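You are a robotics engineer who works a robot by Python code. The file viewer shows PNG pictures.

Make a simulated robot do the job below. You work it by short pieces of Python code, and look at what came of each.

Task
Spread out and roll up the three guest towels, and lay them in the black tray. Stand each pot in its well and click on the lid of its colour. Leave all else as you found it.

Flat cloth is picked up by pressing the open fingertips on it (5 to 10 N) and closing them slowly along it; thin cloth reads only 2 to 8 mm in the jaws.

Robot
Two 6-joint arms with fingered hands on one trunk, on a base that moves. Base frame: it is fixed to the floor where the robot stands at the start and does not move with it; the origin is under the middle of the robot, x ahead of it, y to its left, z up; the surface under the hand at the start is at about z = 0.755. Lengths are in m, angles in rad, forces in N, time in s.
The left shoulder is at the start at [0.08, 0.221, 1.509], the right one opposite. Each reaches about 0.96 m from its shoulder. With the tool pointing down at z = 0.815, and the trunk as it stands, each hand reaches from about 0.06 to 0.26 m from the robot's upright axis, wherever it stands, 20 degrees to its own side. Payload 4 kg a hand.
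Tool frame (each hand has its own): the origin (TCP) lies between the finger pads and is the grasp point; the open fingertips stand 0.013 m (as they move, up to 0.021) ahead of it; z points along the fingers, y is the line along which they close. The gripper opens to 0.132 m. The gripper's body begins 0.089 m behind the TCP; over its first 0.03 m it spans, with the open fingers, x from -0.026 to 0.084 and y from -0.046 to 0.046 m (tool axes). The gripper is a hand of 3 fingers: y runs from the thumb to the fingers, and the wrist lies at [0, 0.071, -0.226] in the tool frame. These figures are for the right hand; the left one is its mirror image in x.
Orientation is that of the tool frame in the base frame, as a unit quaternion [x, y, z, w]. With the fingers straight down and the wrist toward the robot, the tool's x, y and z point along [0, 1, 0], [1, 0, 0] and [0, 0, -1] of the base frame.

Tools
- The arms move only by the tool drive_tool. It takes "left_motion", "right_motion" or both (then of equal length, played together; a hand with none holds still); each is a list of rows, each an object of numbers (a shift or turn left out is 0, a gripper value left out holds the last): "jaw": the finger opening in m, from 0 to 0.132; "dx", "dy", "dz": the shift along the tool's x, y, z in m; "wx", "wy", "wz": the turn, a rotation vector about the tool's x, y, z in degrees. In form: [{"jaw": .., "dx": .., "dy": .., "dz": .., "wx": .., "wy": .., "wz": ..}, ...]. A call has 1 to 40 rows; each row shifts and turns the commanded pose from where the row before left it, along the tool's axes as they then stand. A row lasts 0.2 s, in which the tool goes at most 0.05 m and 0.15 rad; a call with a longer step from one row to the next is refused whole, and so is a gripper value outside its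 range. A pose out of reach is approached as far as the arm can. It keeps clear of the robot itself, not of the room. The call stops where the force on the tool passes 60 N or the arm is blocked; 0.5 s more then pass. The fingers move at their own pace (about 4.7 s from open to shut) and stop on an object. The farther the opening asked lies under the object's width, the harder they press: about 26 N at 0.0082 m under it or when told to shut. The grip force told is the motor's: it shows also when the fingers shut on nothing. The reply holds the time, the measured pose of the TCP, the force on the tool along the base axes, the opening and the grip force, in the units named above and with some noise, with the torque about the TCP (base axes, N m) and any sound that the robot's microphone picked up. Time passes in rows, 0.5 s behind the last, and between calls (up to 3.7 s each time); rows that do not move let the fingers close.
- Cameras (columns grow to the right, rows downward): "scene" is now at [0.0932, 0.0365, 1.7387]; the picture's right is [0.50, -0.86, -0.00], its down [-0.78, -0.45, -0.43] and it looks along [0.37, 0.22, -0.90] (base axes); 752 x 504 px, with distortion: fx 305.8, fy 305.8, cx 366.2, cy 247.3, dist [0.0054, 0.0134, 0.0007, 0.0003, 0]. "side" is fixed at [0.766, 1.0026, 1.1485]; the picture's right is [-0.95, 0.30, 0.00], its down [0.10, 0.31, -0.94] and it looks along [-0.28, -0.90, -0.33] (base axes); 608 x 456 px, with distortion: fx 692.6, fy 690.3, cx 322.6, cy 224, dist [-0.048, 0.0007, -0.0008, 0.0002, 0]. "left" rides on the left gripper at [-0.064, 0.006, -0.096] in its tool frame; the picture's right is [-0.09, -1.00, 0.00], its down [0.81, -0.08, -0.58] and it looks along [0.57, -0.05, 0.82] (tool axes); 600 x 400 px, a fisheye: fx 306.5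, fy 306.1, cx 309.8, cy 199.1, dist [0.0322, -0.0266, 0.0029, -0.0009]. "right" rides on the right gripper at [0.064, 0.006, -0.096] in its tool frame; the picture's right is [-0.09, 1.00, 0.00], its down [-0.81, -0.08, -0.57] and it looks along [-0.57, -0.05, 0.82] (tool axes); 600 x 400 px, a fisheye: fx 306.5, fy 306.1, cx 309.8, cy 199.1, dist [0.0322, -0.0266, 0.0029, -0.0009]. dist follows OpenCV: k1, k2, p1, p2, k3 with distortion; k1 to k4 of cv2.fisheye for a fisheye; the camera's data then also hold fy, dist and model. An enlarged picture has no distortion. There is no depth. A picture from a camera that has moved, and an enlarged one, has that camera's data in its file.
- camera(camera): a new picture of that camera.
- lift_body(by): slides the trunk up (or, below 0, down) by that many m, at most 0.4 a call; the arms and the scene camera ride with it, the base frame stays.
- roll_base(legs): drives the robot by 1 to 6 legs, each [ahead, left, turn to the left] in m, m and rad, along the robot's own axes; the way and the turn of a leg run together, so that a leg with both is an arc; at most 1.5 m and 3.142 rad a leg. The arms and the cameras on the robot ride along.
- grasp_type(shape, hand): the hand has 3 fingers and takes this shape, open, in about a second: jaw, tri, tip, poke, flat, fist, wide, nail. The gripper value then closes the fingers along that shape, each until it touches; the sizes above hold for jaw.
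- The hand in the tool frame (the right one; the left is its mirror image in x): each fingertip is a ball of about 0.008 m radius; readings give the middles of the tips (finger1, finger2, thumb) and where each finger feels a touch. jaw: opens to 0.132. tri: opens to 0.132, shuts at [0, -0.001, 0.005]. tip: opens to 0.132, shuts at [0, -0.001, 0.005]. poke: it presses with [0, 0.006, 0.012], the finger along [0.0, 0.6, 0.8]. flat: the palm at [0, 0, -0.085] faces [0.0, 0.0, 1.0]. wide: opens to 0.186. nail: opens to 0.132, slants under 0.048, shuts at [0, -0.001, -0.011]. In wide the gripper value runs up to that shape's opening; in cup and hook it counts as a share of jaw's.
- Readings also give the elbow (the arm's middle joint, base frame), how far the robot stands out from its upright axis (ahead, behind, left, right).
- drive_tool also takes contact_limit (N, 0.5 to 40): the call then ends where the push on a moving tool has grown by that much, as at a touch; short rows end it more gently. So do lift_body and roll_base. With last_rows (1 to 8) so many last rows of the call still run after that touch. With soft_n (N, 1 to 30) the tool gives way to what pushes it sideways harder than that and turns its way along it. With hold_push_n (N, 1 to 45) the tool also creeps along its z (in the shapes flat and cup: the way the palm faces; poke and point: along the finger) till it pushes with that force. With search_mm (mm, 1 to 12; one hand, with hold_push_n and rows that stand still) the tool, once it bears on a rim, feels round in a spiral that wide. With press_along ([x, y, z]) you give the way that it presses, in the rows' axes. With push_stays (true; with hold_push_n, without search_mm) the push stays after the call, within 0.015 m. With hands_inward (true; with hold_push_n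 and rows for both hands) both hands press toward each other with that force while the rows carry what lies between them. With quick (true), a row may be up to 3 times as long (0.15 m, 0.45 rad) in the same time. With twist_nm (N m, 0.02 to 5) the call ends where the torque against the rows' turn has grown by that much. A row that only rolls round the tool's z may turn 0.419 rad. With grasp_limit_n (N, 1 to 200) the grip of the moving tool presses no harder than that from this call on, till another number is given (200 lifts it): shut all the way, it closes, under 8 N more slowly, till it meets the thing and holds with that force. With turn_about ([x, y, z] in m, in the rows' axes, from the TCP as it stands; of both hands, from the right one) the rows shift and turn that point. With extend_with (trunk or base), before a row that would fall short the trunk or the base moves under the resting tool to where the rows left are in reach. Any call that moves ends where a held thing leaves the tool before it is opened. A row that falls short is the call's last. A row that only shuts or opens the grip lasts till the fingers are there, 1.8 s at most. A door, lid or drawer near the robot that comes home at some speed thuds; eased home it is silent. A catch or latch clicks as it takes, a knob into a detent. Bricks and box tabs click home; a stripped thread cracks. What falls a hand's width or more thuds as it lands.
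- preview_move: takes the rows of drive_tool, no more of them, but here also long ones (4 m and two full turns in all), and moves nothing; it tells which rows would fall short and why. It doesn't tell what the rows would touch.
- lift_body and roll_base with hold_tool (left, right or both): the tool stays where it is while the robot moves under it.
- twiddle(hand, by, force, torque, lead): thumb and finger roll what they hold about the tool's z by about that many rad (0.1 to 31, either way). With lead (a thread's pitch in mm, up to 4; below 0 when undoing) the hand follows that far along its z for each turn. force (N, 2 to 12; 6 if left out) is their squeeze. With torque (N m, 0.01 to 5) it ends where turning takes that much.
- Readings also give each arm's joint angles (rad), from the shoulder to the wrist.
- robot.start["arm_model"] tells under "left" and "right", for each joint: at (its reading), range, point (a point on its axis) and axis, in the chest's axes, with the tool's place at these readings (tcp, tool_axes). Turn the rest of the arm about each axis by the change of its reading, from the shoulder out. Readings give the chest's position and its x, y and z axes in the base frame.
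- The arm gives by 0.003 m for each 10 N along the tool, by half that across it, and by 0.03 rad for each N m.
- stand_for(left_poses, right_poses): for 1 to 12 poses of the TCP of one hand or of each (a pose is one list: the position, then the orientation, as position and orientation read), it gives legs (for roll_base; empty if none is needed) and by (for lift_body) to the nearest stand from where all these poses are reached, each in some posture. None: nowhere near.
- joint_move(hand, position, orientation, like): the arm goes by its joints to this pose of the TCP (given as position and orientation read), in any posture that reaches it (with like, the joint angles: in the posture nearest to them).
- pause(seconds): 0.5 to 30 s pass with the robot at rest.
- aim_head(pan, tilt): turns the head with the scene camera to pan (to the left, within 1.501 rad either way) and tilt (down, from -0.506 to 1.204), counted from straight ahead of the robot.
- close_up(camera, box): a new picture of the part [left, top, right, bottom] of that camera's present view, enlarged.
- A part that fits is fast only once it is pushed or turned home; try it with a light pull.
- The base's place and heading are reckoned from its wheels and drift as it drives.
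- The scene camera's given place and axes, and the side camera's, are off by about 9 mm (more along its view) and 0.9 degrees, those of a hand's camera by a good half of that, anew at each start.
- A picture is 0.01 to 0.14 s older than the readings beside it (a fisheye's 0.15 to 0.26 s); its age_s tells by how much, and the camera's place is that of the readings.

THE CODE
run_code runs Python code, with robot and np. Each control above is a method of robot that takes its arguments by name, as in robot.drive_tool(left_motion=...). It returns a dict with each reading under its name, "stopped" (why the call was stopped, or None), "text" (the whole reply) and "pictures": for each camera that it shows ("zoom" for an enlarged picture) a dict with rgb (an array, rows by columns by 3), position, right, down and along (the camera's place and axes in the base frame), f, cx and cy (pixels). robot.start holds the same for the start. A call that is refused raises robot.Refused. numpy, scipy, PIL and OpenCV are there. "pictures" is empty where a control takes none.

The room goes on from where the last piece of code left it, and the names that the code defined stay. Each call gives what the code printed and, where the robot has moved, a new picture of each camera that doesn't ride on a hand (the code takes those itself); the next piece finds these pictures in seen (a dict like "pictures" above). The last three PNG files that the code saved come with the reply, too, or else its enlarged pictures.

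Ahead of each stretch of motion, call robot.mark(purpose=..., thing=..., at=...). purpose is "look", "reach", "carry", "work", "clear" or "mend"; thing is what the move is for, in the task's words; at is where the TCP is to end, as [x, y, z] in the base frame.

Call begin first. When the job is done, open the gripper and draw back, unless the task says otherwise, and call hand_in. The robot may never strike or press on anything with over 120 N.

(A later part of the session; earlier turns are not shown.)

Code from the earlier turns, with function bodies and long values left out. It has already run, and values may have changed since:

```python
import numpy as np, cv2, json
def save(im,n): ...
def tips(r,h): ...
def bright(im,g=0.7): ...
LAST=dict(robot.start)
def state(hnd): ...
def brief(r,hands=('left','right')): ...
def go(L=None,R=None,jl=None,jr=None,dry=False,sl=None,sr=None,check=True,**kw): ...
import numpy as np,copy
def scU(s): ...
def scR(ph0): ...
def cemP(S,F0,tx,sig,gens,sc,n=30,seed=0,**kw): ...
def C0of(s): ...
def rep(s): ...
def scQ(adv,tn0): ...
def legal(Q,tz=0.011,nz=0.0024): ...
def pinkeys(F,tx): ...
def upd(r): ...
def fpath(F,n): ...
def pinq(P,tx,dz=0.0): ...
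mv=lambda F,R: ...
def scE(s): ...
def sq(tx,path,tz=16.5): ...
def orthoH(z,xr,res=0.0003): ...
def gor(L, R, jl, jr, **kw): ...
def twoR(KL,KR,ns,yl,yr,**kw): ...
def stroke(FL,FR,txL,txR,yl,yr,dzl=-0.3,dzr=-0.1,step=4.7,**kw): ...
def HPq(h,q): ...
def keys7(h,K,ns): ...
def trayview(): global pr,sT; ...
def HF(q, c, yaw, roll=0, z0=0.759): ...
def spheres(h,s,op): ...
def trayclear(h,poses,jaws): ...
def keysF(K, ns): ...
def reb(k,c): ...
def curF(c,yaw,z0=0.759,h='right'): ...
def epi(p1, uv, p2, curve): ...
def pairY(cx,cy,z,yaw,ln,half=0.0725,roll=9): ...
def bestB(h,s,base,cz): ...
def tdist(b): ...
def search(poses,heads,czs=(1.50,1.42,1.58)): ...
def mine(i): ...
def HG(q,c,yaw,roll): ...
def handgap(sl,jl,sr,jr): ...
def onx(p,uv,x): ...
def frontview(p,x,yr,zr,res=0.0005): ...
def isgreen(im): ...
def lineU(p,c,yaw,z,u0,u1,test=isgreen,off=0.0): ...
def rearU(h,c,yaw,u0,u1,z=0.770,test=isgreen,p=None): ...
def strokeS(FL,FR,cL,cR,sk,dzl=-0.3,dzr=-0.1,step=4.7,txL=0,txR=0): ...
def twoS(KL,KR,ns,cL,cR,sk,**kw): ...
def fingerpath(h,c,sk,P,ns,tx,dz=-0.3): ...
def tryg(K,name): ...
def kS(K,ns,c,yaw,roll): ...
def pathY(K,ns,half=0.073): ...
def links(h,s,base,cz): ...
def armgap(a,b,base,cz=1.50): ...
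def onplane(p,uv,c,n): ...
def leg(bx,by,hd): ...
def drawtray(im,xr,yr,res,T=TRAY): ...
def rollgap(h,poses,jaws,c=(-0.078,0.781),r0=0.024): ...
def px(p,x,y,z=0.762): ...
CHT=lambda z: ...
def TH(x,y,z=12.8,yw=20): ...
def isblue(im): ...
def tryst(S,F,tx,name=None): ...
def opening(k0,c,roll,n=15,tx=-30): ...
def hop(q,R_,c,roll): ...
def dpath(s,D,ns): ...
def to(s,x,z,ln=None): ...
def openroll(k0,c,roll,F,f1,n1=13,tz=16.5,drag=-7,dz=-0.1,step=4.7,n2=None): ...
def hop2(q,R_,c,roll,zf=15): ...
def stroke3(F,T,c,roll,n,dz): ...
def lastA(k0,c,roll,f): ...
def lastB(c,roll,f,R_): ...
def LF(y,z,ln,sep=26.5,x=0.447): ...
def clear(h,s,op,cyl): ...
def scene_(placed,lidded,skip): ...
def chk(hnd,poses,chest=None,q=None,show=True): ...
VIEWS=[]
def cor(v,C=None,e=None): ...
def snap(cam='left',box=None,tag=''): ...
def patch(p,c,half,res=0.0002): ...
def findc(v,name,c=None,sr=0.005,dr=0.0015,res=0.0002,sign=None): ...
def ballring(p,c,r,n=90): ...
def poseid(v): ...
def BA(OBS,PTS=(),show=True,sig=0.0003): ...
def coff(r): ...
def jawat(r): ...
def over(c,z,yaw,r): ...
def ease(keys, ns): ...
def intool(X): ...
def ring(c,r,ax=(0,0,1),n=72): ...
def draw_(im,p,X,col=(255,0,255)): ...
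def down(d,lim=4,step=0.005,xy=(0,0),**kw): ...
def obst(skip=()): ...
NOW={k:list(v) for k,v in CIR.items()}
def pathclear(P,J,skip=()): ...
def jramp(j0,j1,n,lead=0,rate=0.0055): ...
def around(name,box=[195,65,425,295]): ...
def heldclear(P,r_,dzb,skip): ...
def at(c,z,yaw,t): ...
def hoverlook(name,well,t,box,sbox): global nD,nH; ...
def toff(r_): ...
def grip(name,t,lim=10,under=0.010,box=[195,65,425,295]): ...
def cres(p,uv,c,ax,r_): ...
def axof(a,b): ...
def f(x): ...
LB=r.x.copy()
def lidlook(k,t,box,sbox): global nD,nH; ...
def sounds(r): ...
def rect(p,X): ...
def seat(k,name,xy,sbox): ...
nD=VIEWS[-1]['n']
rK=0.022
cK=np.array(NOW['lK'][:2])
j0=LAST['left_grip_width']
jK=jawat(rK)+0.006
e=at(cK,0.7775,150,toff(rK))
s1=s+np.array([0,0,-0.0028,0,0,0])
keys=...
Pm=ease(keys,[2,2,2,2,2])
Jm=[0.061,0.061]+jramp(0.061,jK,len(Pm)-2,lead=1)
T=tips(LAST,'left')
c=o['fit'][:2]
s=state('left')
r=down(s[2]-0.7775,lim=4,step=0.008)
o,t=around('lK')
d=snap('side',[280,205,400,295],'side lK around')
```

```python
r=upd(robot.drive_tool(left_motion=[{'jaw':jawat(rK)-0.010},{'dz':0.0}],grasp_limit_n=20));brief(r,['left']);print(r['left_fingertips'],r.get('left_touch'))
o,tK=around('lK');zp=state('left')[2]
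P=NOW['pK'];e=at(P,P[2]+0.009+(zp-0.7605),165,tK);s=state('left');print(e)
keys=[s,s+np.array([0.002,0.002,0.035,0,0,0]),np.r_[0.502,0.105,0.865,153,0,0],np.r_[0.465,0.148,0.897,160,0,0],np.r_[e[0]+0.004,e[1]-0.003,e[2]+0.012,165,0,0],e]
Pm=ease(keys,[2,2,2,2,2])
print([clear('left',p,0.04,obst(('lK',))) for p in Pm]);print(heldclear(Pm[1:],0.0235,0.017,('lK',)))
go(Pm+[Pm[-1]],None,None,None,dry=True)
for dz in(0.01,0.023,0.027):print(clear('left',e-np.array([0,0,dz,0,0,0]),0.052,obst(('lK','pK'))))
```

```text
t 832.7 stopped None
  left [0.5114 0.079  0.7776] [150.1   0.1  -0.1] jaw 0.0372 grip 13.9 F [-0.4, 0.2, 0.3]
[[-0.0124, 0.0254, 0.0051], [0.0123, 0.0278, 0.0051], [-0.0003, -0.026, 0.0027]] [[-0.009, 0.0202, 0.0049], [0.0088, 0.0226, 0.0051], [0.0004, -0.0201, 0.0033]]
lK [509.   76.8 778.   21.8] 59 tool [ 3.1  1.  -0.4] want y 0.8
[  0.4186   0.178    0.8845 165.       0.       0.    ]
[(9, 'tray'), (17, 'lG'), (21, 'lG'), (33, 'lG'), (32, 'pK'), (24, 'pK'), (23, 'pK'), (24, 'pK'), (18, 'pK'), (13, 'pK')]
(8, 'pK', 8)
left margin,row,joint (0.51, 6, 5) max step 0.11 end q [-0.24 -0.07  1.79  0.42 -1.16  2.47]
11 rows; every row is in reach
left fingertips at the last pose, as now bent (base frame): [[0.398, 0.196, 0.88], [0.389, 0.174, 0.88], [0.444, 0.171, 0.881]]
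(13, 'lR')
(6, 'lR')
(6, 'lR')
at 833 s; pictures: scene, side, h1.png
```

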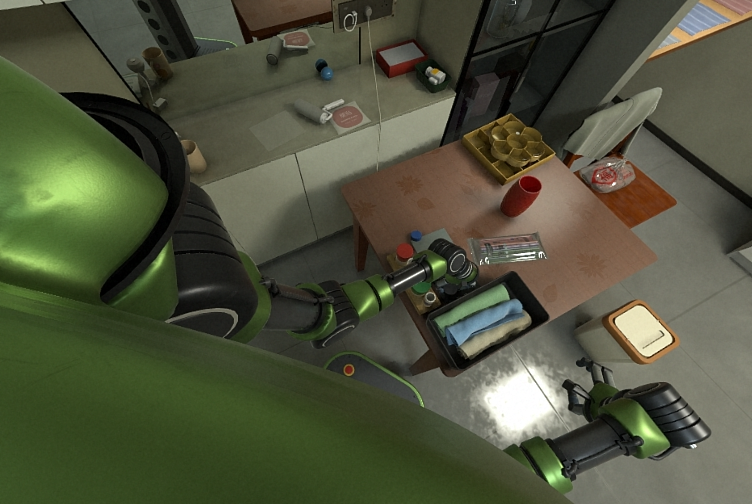

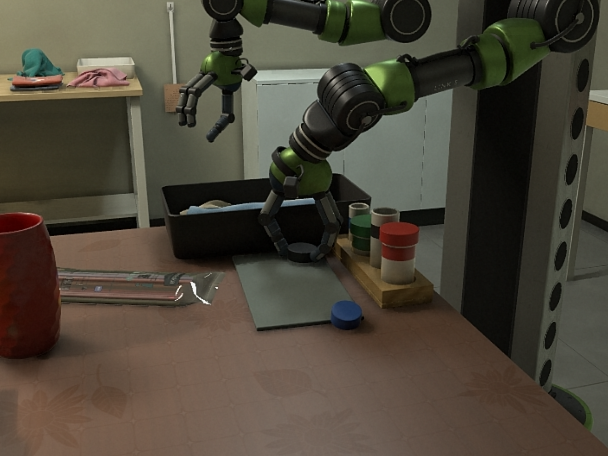

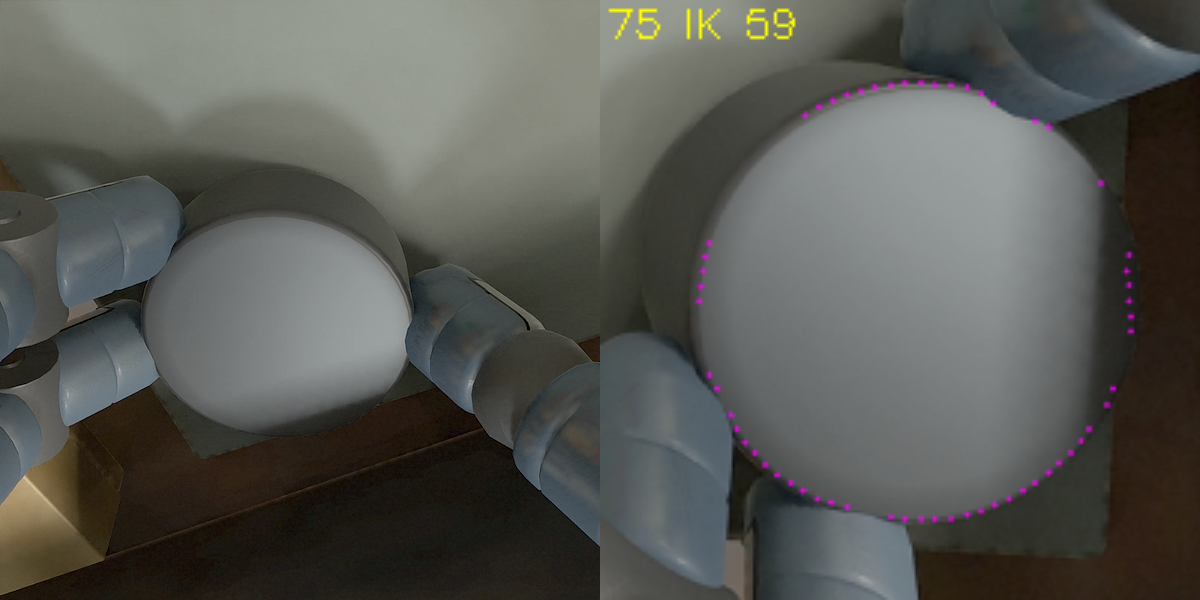

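```python
robot.mark(purpose='carry',thing='black lid',at=[float(e[0]),float(e[1]),float(e[2]-0.023)])
r=go(Pm+[Pm[-1]],None,0.027,None);print(sounds(r),r['left_fingertips'])
fK=lidlook('K',tK,[170,60,450,340],[345,175,425,247])
oP=findc(VIEWS[nD],'pK',c=NOW['pK'],sr=0.004);print('pot rim side',np.round(oP['fit']*1e3,1),oP['n'],np.round(np.array(NOW['pK'])*1e3,1))
```

```text
t 835.3 stopped None
  left [0.4188 0.178  0.8844] [164.9  -0.3   0. ] jaw 0.0375 grip 14.0 F [-0.4, 0.4, 0.4]
[] [[-0.0124, 0.0254, 0.0051], [0.0123, 0.0278, 0.0051], [-0.0003, -0.026, 0.0027]]
lid top [417.  174.7 884.8  21.6] [417.  175.2 884.8]
lid top side (array([413.2, 169.7, 884.8,  22.8]), 36)
pot rim side [419.8 175.1 858.4  19. ] 38 [416.9 175.3 858.4  19.1]
at 835 s; pictures: scene, side, h1.png
```

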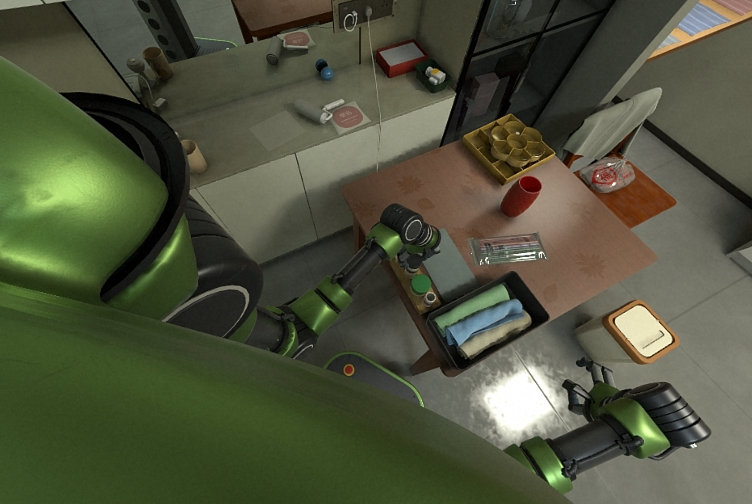

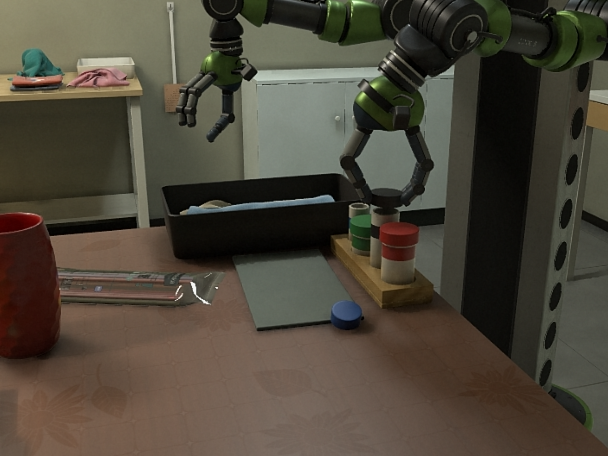

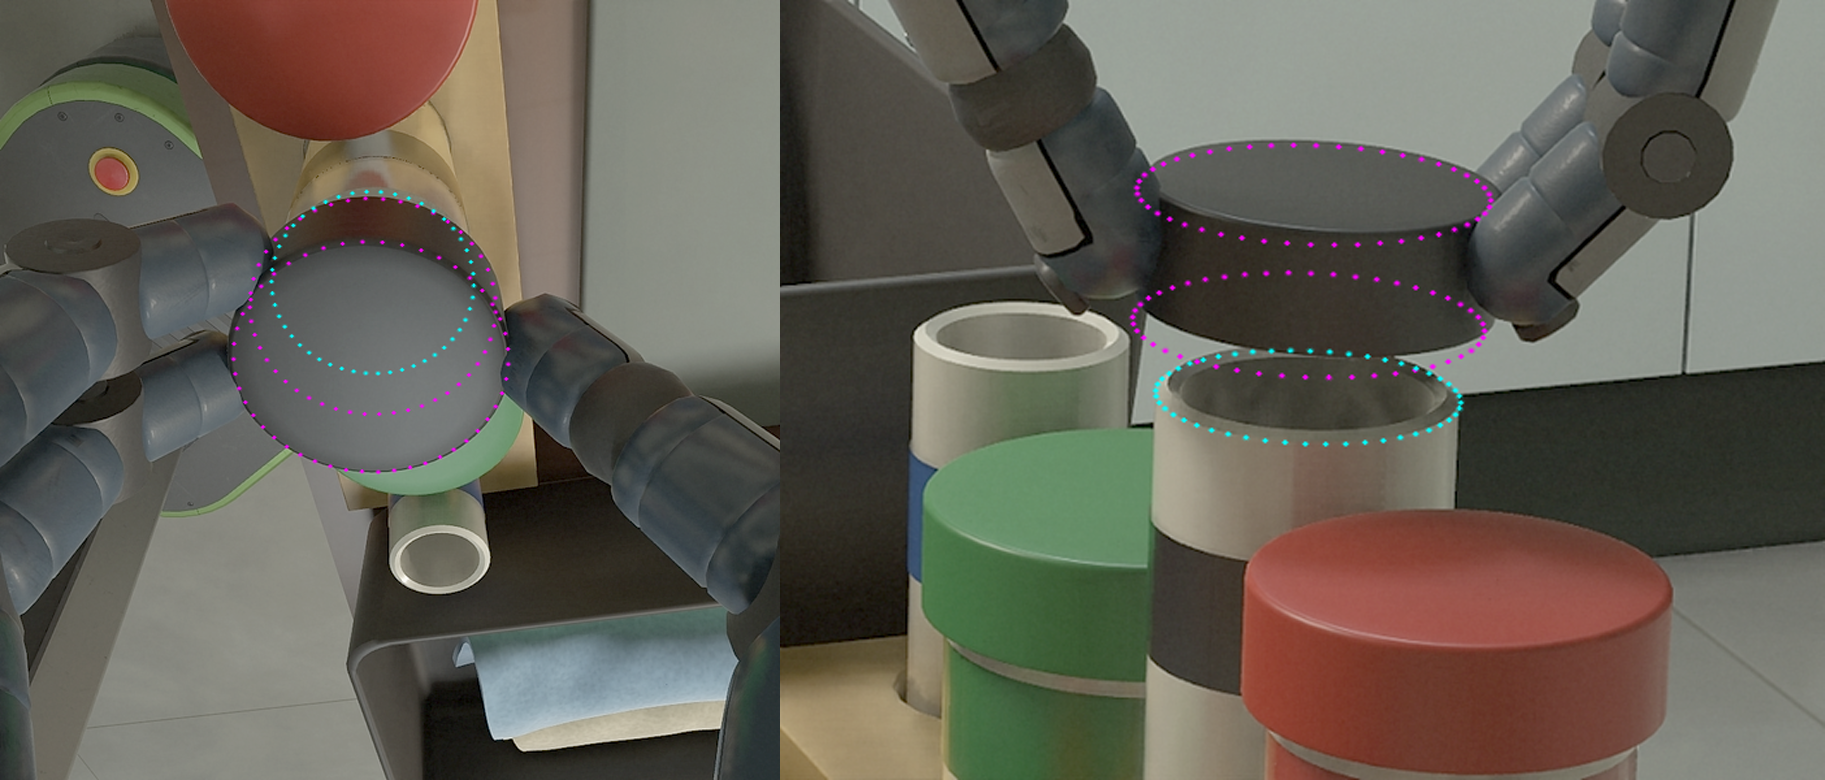

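```python
zK1=seat('K','black lid',(0.0013,-0.0006),[345,175,425,247]);print(zK1)
if zK1 is False:
    d1=snap('side',[345,175,425,247],'side K now');save(bright(d1['rgb'],0.55),'e1.png');print(LAST['left_fingertips'],LAST.get('left_touch'))
```

```text
t 836.9 stopped stopped in row 5 (left hand): the force on the tool changed by as much as was asked; the commanded pose now lies on the row's line, as far along as the tool got
  left [0.4207 0.1775 0.8732] [164.9  -0.4   0.1] jaw 0.0372 grip 17.4 F [-0.7, -0.3, 1.7]
travel 11.2 [0.09, -0.01, -0.03] ["stopped in row 5 (left hand): the force on the tool changed by as much as was asked; the commanded pose now lies on the row's line, as far along as the tool got"]
False
[[-0.0129, 0.0241, 0.0045], [0.0121, 0.0269, 0.0052], [0.0, -0.027, 0.0026]] [[-0.0087, 0.019, 0.0043], [0.009, 0.0231, 0.0053], [-0.0005, -0.0201, 0.003]]
at 837 s; pictures: scene, side, e1.png
```

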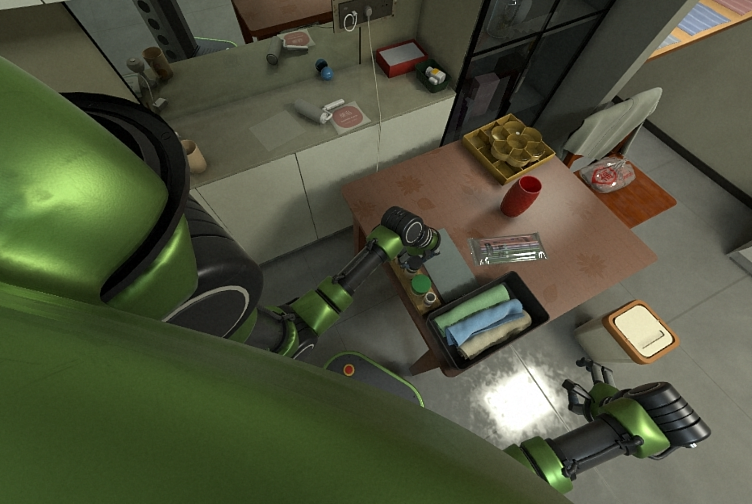

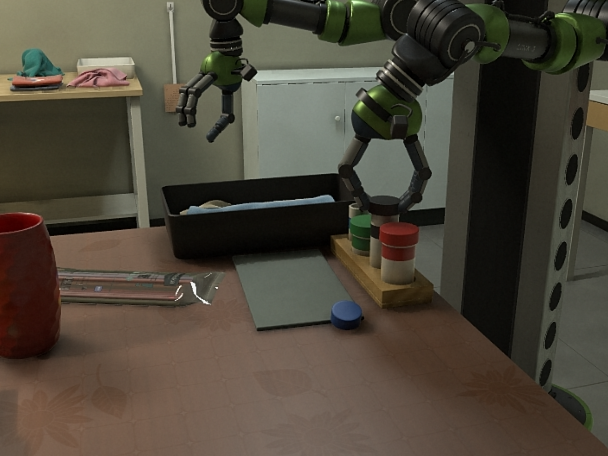

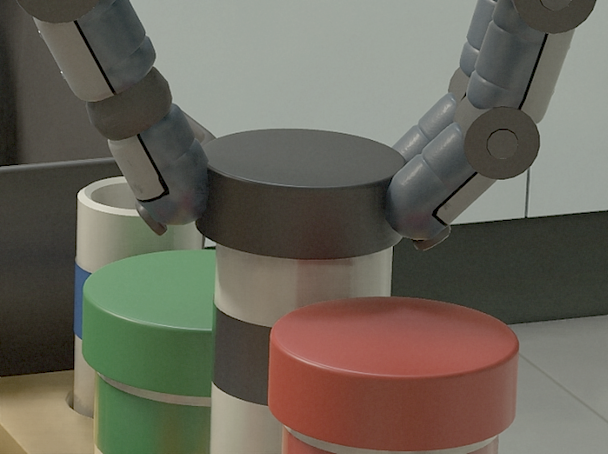

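```python
fK=lidlook('K',tK,[170,60,450,340],[360,187,410,232])
d1=VIEWS[nD];save(cv2.resize(bright(cor(d1)['rgb'],0.5),None,fx=2,fy=2,interpolation=cv2.INTER_CUBIC),'e1.png')
```

```text
lid top [419.1 173.9 873.6  21.8] [418.9 174.7 873.6]
lid top side (array([417.5, 171.5, 873.6,  21.5]), 48)
at 837 s; pictures: h1.png, e1.png
```

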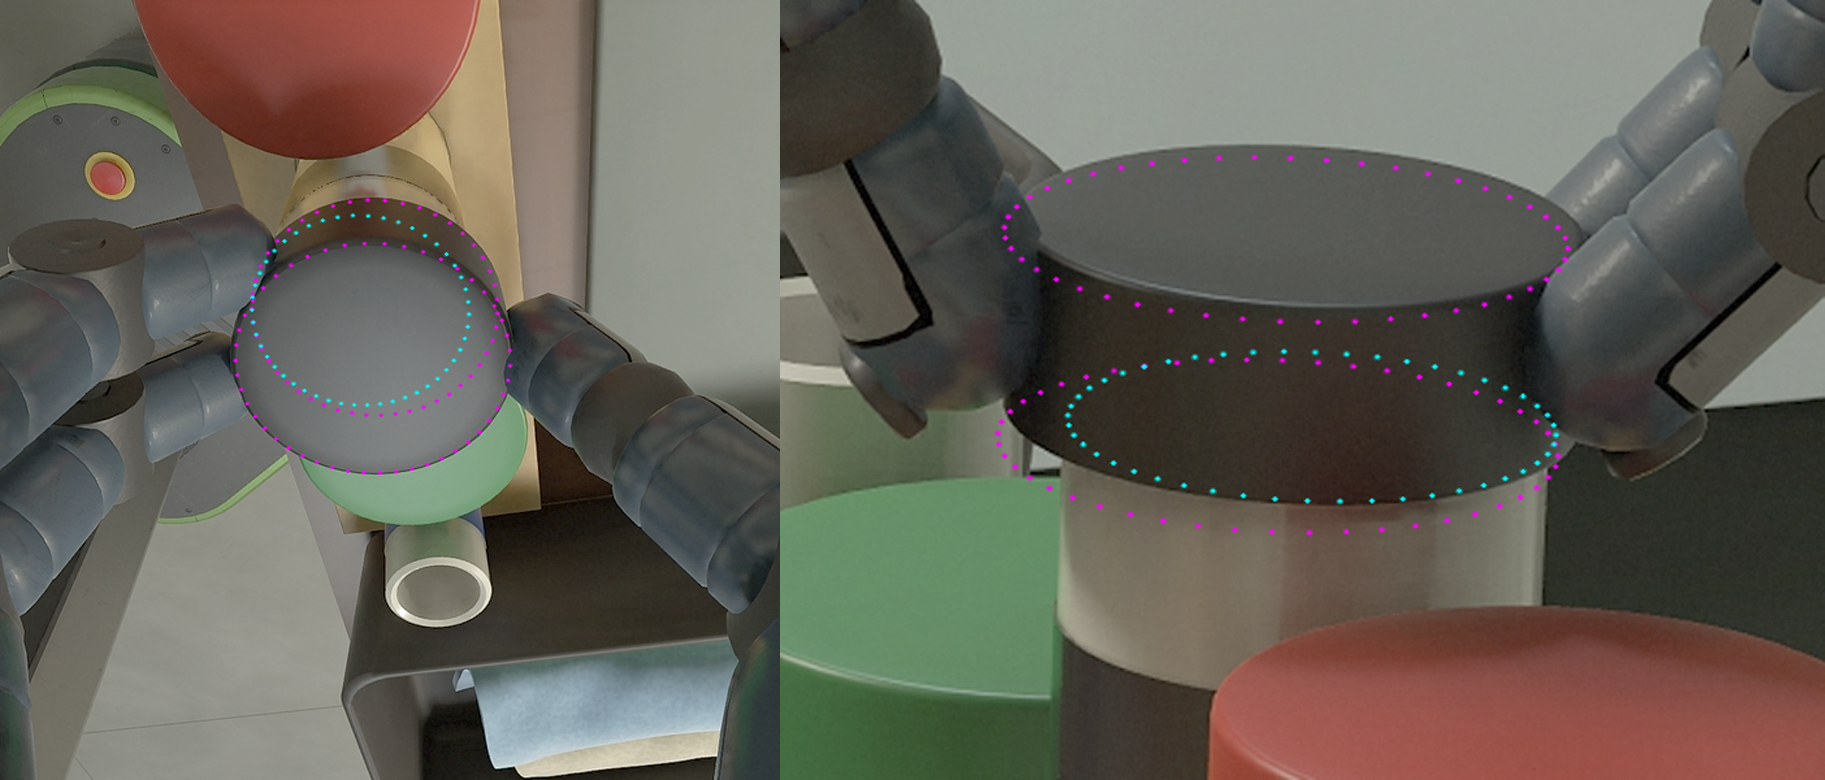

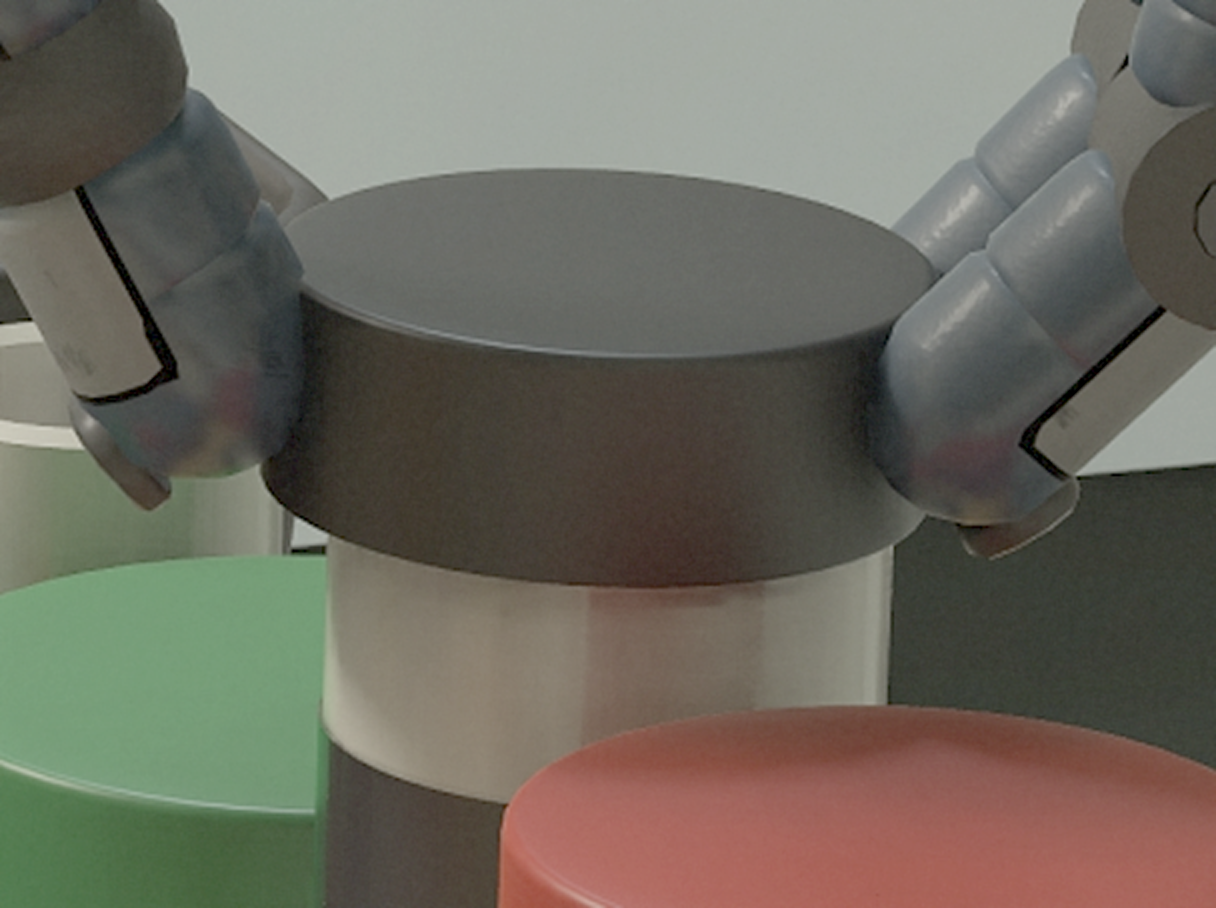

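```python
s=state('left');z0_=s[2];robot.mark(purpose='work',thing='black lid',at=[float(s[0]-0.0011),float(s[1]+0.0003),float(z0_-0.013)])
Pm=[s+np.array([-0.0012,0.0003,dz,0,0,0]) for dz in(0.0005,-0.002,-0.005,-0.008,-0.011,-0.014,-0.017,-0.019)]
r=go(Pm,None,None,None,contact_limit=6);tr=(z0_-state('left')[2])*1e3;print('travel',round(tr,1),r['left_torque'],sounds(r))
if tr>9:
    zK1=state('left')[2];r=down(0.012,lim=32,step=0.002,grasp_limit_n=28);print('pressed',round((zK1-state('left')[2])*1e3,1),r['left_torque'],sounds(r))
print(LAST['left_fingertips'],LAST.get('left_touch'))
d1=snap('side',[345,185,425,257],'side K pressed');save(bright(d1['rgb'],0.55),'e1.png')
```

```text
t 838.3 stopped stopped in row 5 (left hand): the force on the tool changed by as much as was asked; the commanded pose now lies on the row's line, as far along as the tool got
  left [0.4196 0.1784 0.8724] [164.9  -0.4   0.1] jaw 0.0378 grip 19.9 F [-0.5, -0.5, 1.9]
travel 0.8 [0.04, -0.03, -0.01] ["stopped in row 5 (left hand): the force on the tool changed by as much as was asked; the commanded pose now lies on the row's line, as far along as the tool got"]
[[-0.0121, 0.0244, 0.004], [0.0121, 0.0269, 0.0052], [0.0, -0.027, 0.0026]] [[-0.0085, 0.0195, 0.0037], [0.0089, 0.0222, 0.0044], [-0.0003, -0.0215, 0.0032]]
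at 838 s; pictures: scene, side, e1.png
```

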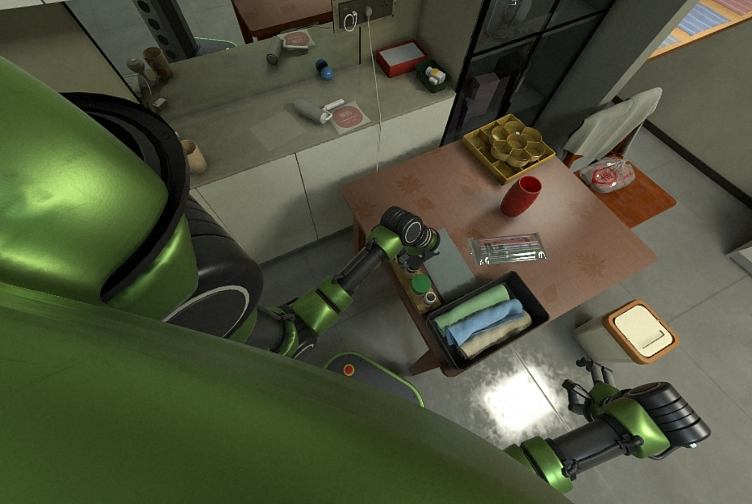

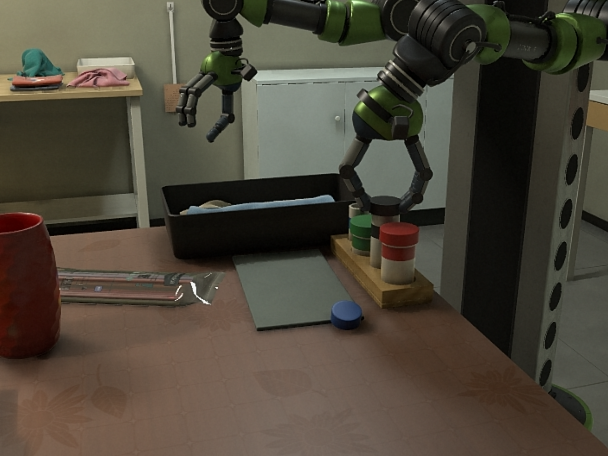

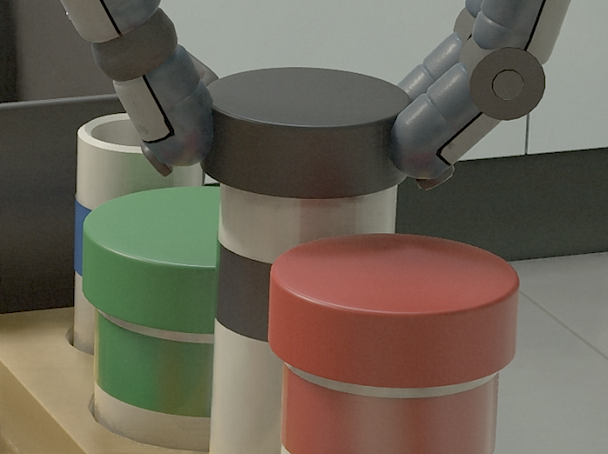

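```python
a0=bright(cor(VIEWS[nD])['rgb'],0.5)
d1=snap('side',[360,187,410,232],'side K caught2');a1=bright(d1['rgb'],0.5)
save(cv2.resize(np.hstack([a0,a1]),None,fx=1.6,fy=1.6,interpolation=cv2.INTER_CUBIC),'e1.png')
print(np.round([LAST['left_torque']],3))
pr=robot.camera(camera='right')['pictures']['right'];save(bright(pr['rgb'],0.6),'h1.png')
```

```text
[[ 0.04 -0.03 -0.01]]
at 838 s; pictures: e1.png, h1.png
```

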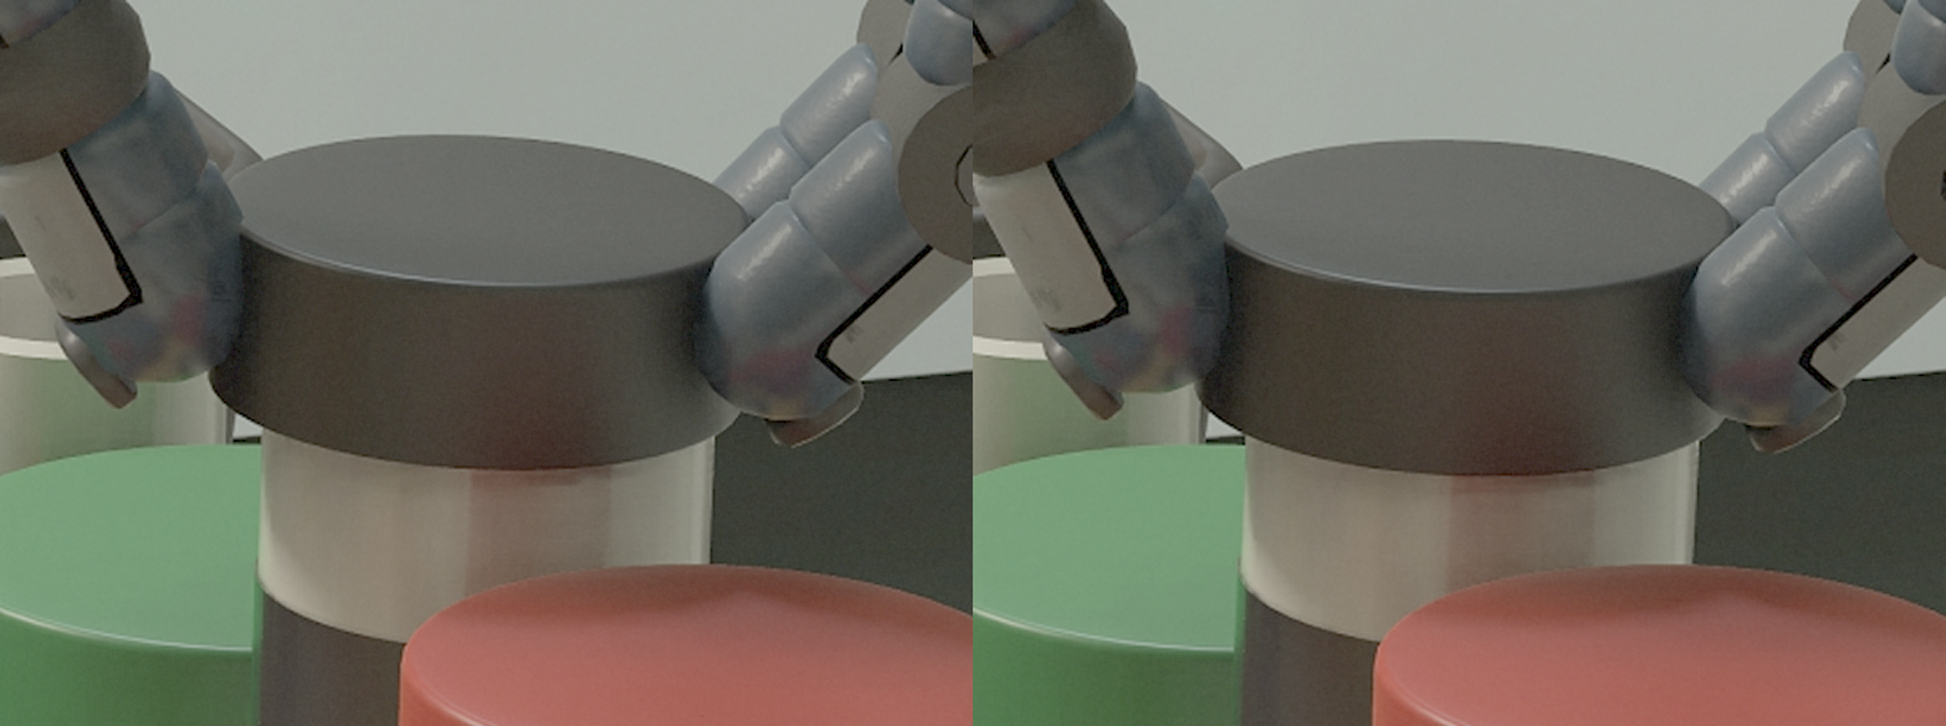

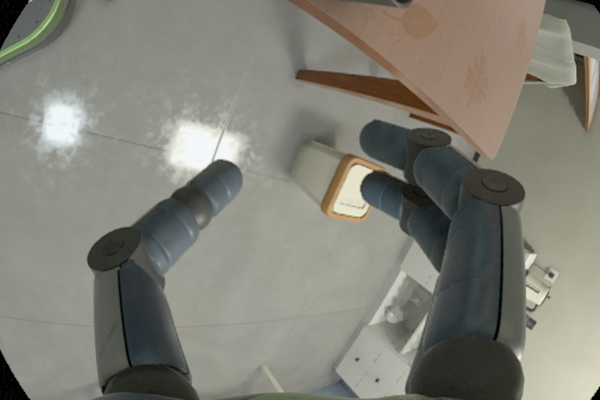

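```python
s=state('left');robot.mark(purpose='mend',thing='black lid',at=[float(s[0]),float(s[1]),float(s[2]+0.003)])
r=upd(robot.drive_tool(left_motion=[{'dz':-0.0035},{'dz':0.0}]));brief(r,['left']);print(r['left_torque'],r['left_fingertips'])
fK=lidlook('K',tK,[170,60,450,340],[360,187,410,232]);a2=bright(cor(VIEWS[nD])['rgb'],0.5)
save(cv2.resize(np.hstack([a0,a2]),None,fx=1.6,fy=1.6,interpolation=cv2.INTER_CUBIC),'e1.png')
```

```text
t 839.1 stopped None
  left [0.4185 0.1776 0.8747] [164.9  -0.3   0. ] jaw 0.0375 grip 13.9 F [-0.4, -0.1, -0.3]
[0.02, -0.08, -0.03] [[-0.0121, 0.0253, 0.0059], [0.0121, 0.0269, 0.0052], [0.0, -0.027, 0.0026]]
lid top [416.7 174.  875.1  21.6] [416.7 174.8 875.1]
lid top side (array([412.9, 169.2, 875.1,  22.8]), 39)
at 839 s; pictures: scene, side, h1.png, e1.png
```

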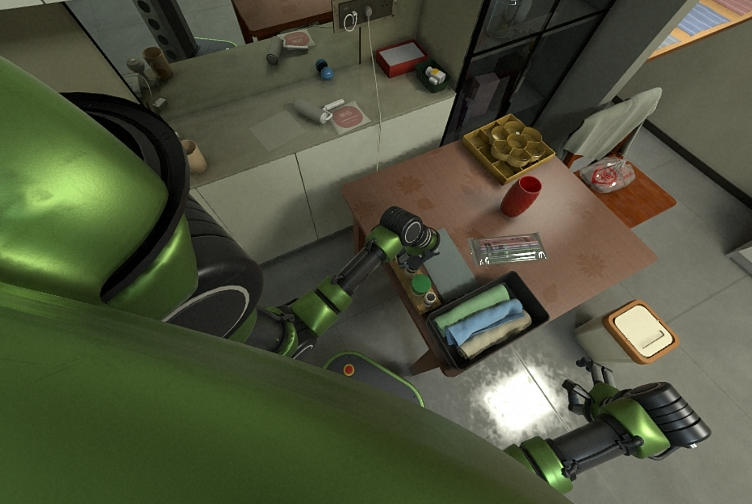

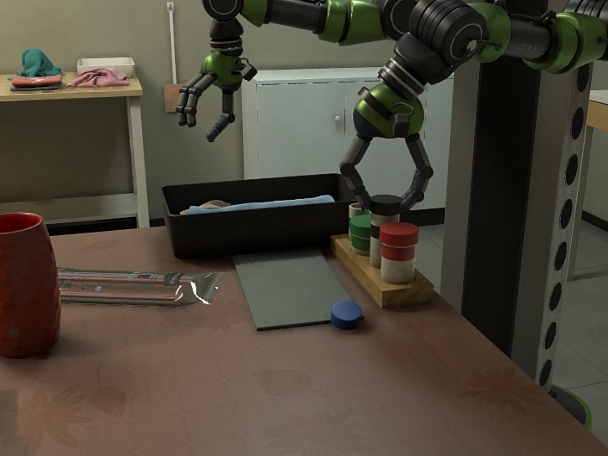

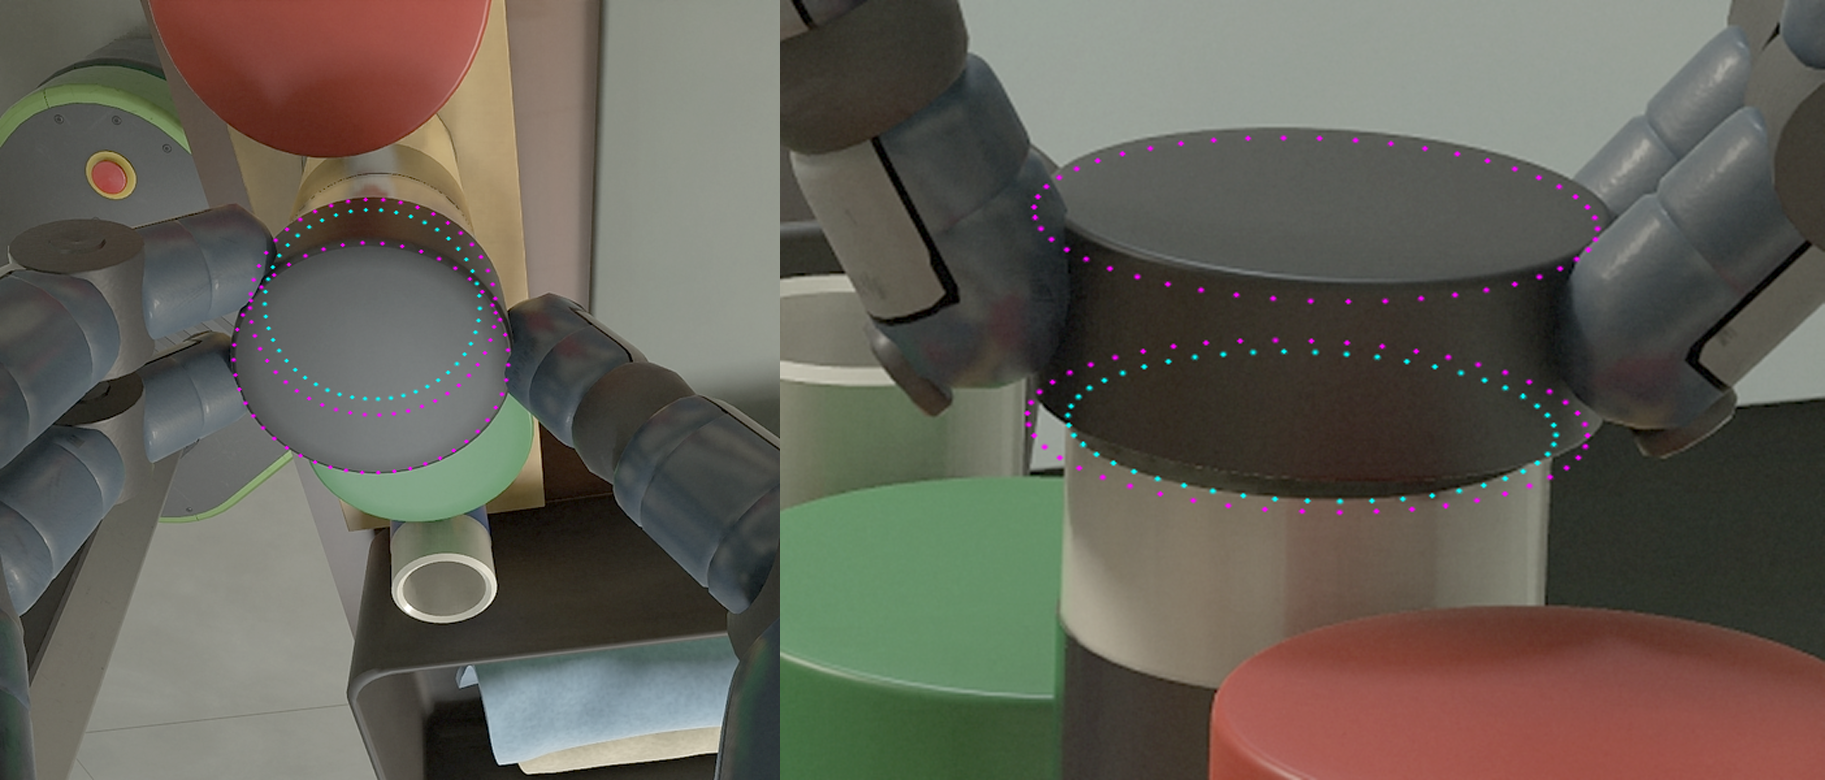

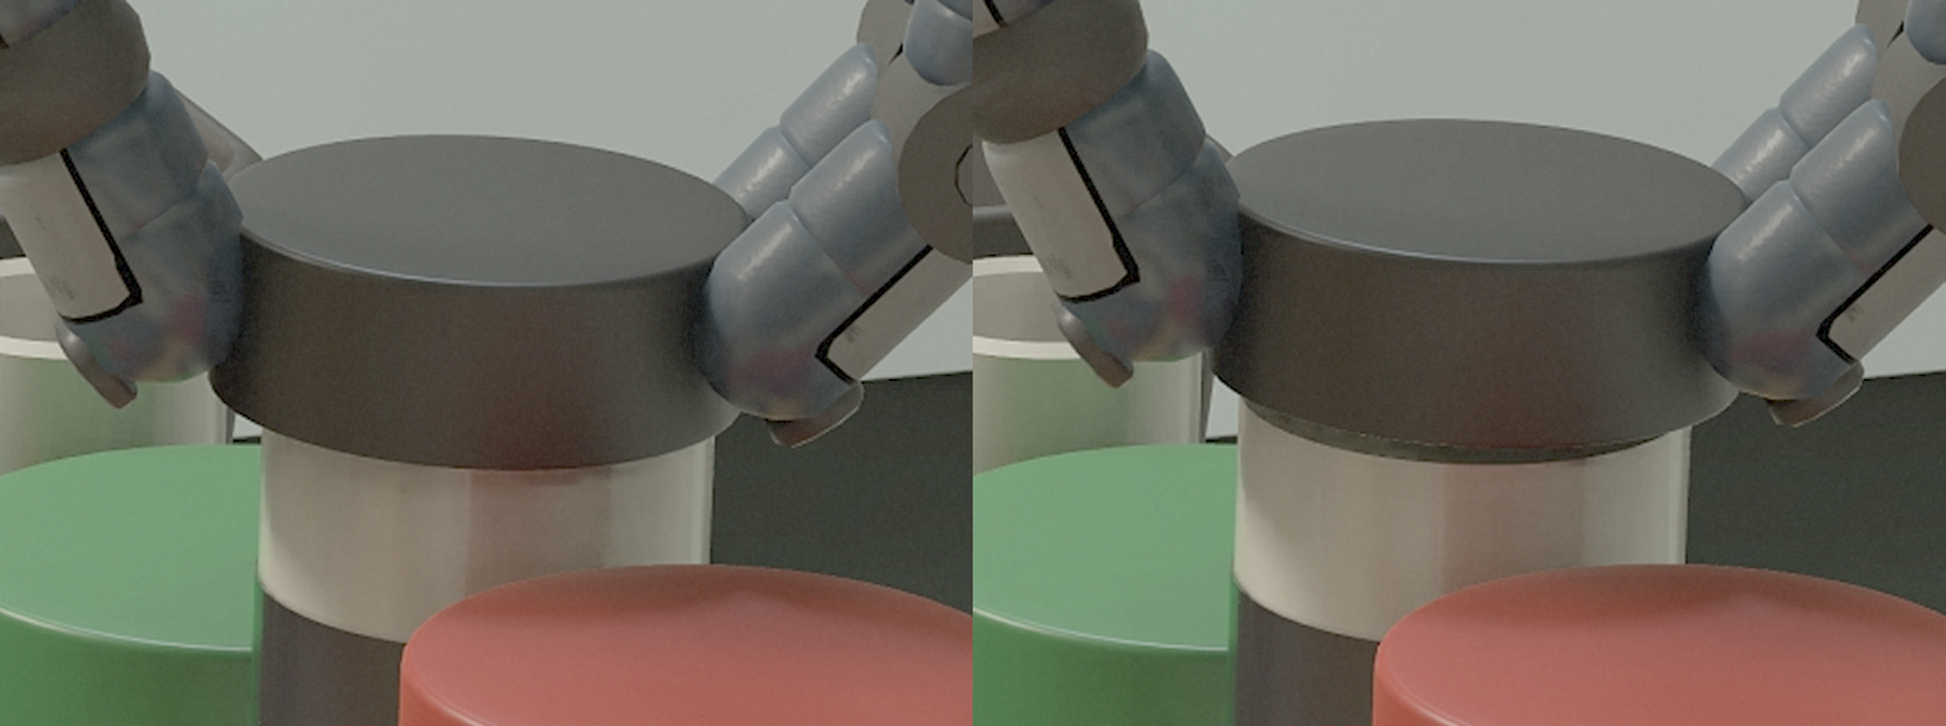

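```python
s=state('left');z0_=s[2];robot.mark(purpose='work',thing='black lid',at=[float(s[0]),float(s[1]),float(z0_-0.015)])
r=down(0.024,lim=7,step=0.003);tr=(z0_-state('left')[2])*1e3;print('travel',round(tr,1),r['left_torque'],sounds(r))
if tr>10:
    zK1=state('left')[2];r=down(0.012,lim=32,step=0.002,grasp_limit_n=28);print('pressed',round((zK1-state('left')[2])*1e3,1),r['left_torque'],sounds(r))
print(LAST['left_fingertips'],LAST.get('left_touch'))
d1=snap('side',[345,185,425,257],'side K pressed');save(bright(d1['rgb'],0.55),'e1.png')
```

```text
t 841.2 stopped stopped in row 8 (left hand): the force on the tool changed by as much as was asked; the commanded pose now lies on the row's line, as far along as the tool got
  left [0.4196 0.178  0.8608] [164.9  -0.4   0.1] jaw 0.0378 grip 20.0 F [-1.3, -0.2, 1.8]
travel 13.9 [0.09, -0.16, 0.02] ["stopped in row 8 (left hand): the force on the tool changed by as much as was asked; the commanded pose now lies on the row's line, as far along as the tool got"]
t 842.9 stopped None
  left [0.4199 0.1782 0.8576] [164.9  -0.1  -0.1] jaw 0.0384 grip 26.0 F [-1.4, -0.4, 20.5]
pressed 3.2 [0.12, 0.19, 0.0] ['heard: snap']
[[-0.0113, 0.0238, 0.0037], [0.0117, 0.027, 0.0049], [-0.0007, -0.0261, 0.0026]] [[-0.0106, 0.0196, 0.0042], [0.0096, 0.0224, 0.0038], [0.0001, -0.021, 0.003]]
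at 843 s; pictures: scene, side, e1.png
```

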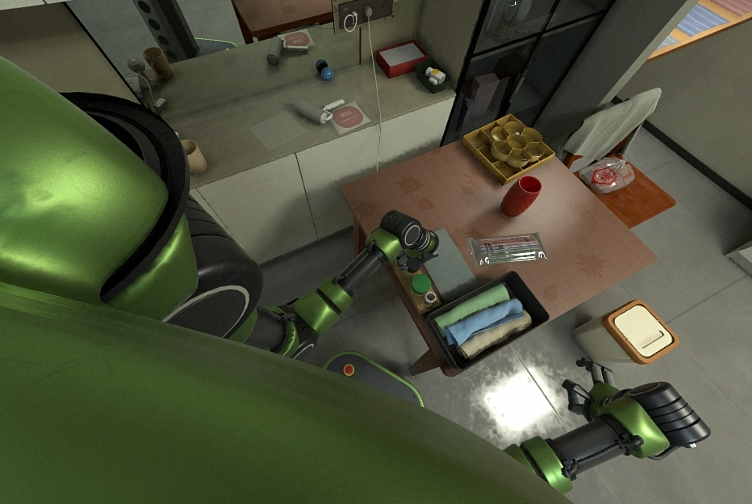

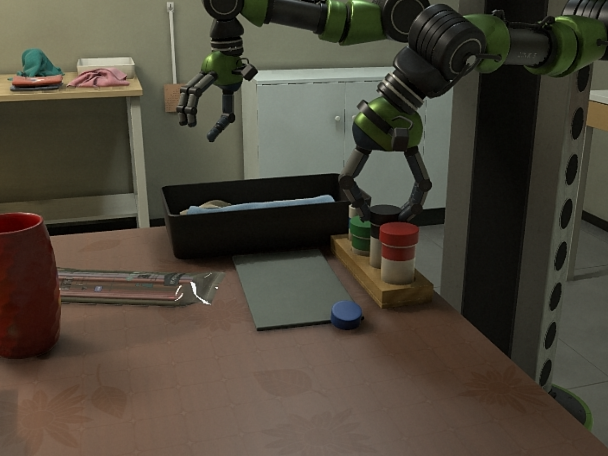

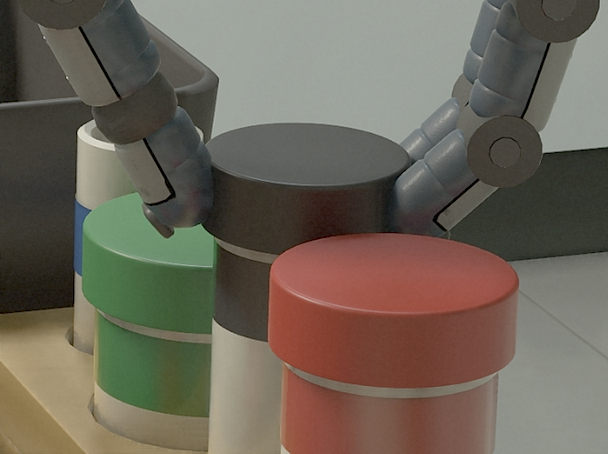

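```python
s=state('left');robot.mark(purpose='work',thing='black lid',at=[float(s[0]),float(s[1]),float(zK1+0.0015)])
r=upd(robot.drive_tool(left_motion=[{'dz':-0.005},{'dz':-0.005},{'dz':-0.0045},{'dz':0.0}],grasp_limit_n=20));brief(r,['left']);print(sounds(r),'over touch',round((state('left')[2]-zK1)*1e3,1))
d2=snap('side',[345,185,425,257],'side K pull');save(np.hstack([bright(d1['rgb'],0.55),bright(d2['rgb'],0.55)]),'e1.png')
print(LB)
b1=snap('side',[315,290,380,340],'side lB');nB1=VIEWS[-1]['n'];b2=snap('scene',[398,222,432,250],'scene lB');nB2=VIEWS[-1]['n']
print(b1['rgb'].shape,b2['rgb'].shape)
save(np.hstack([cv2.resize(bright(b1['rgb'],0.55),(800,600)),cv2.resize(bright(b2['rgb'],0.55),(896,600))]),'h1.png')
```

```text
t 844.1 stopped None
  left [0.4187 0.1776 0.8624] [164.9  -0.1   0.1] jaw 0.0381 grip 14.5 F [-0.9, -0.1, -1.3]
[] over touch 1.6
[0.5093 0.2896 0.7764 0.0097 0.3121 0.0187 0.0154]
(454, 608, 3) (503, 752, 3)
at 844 s; pictures: scene, side, e1.png, h1.png
```

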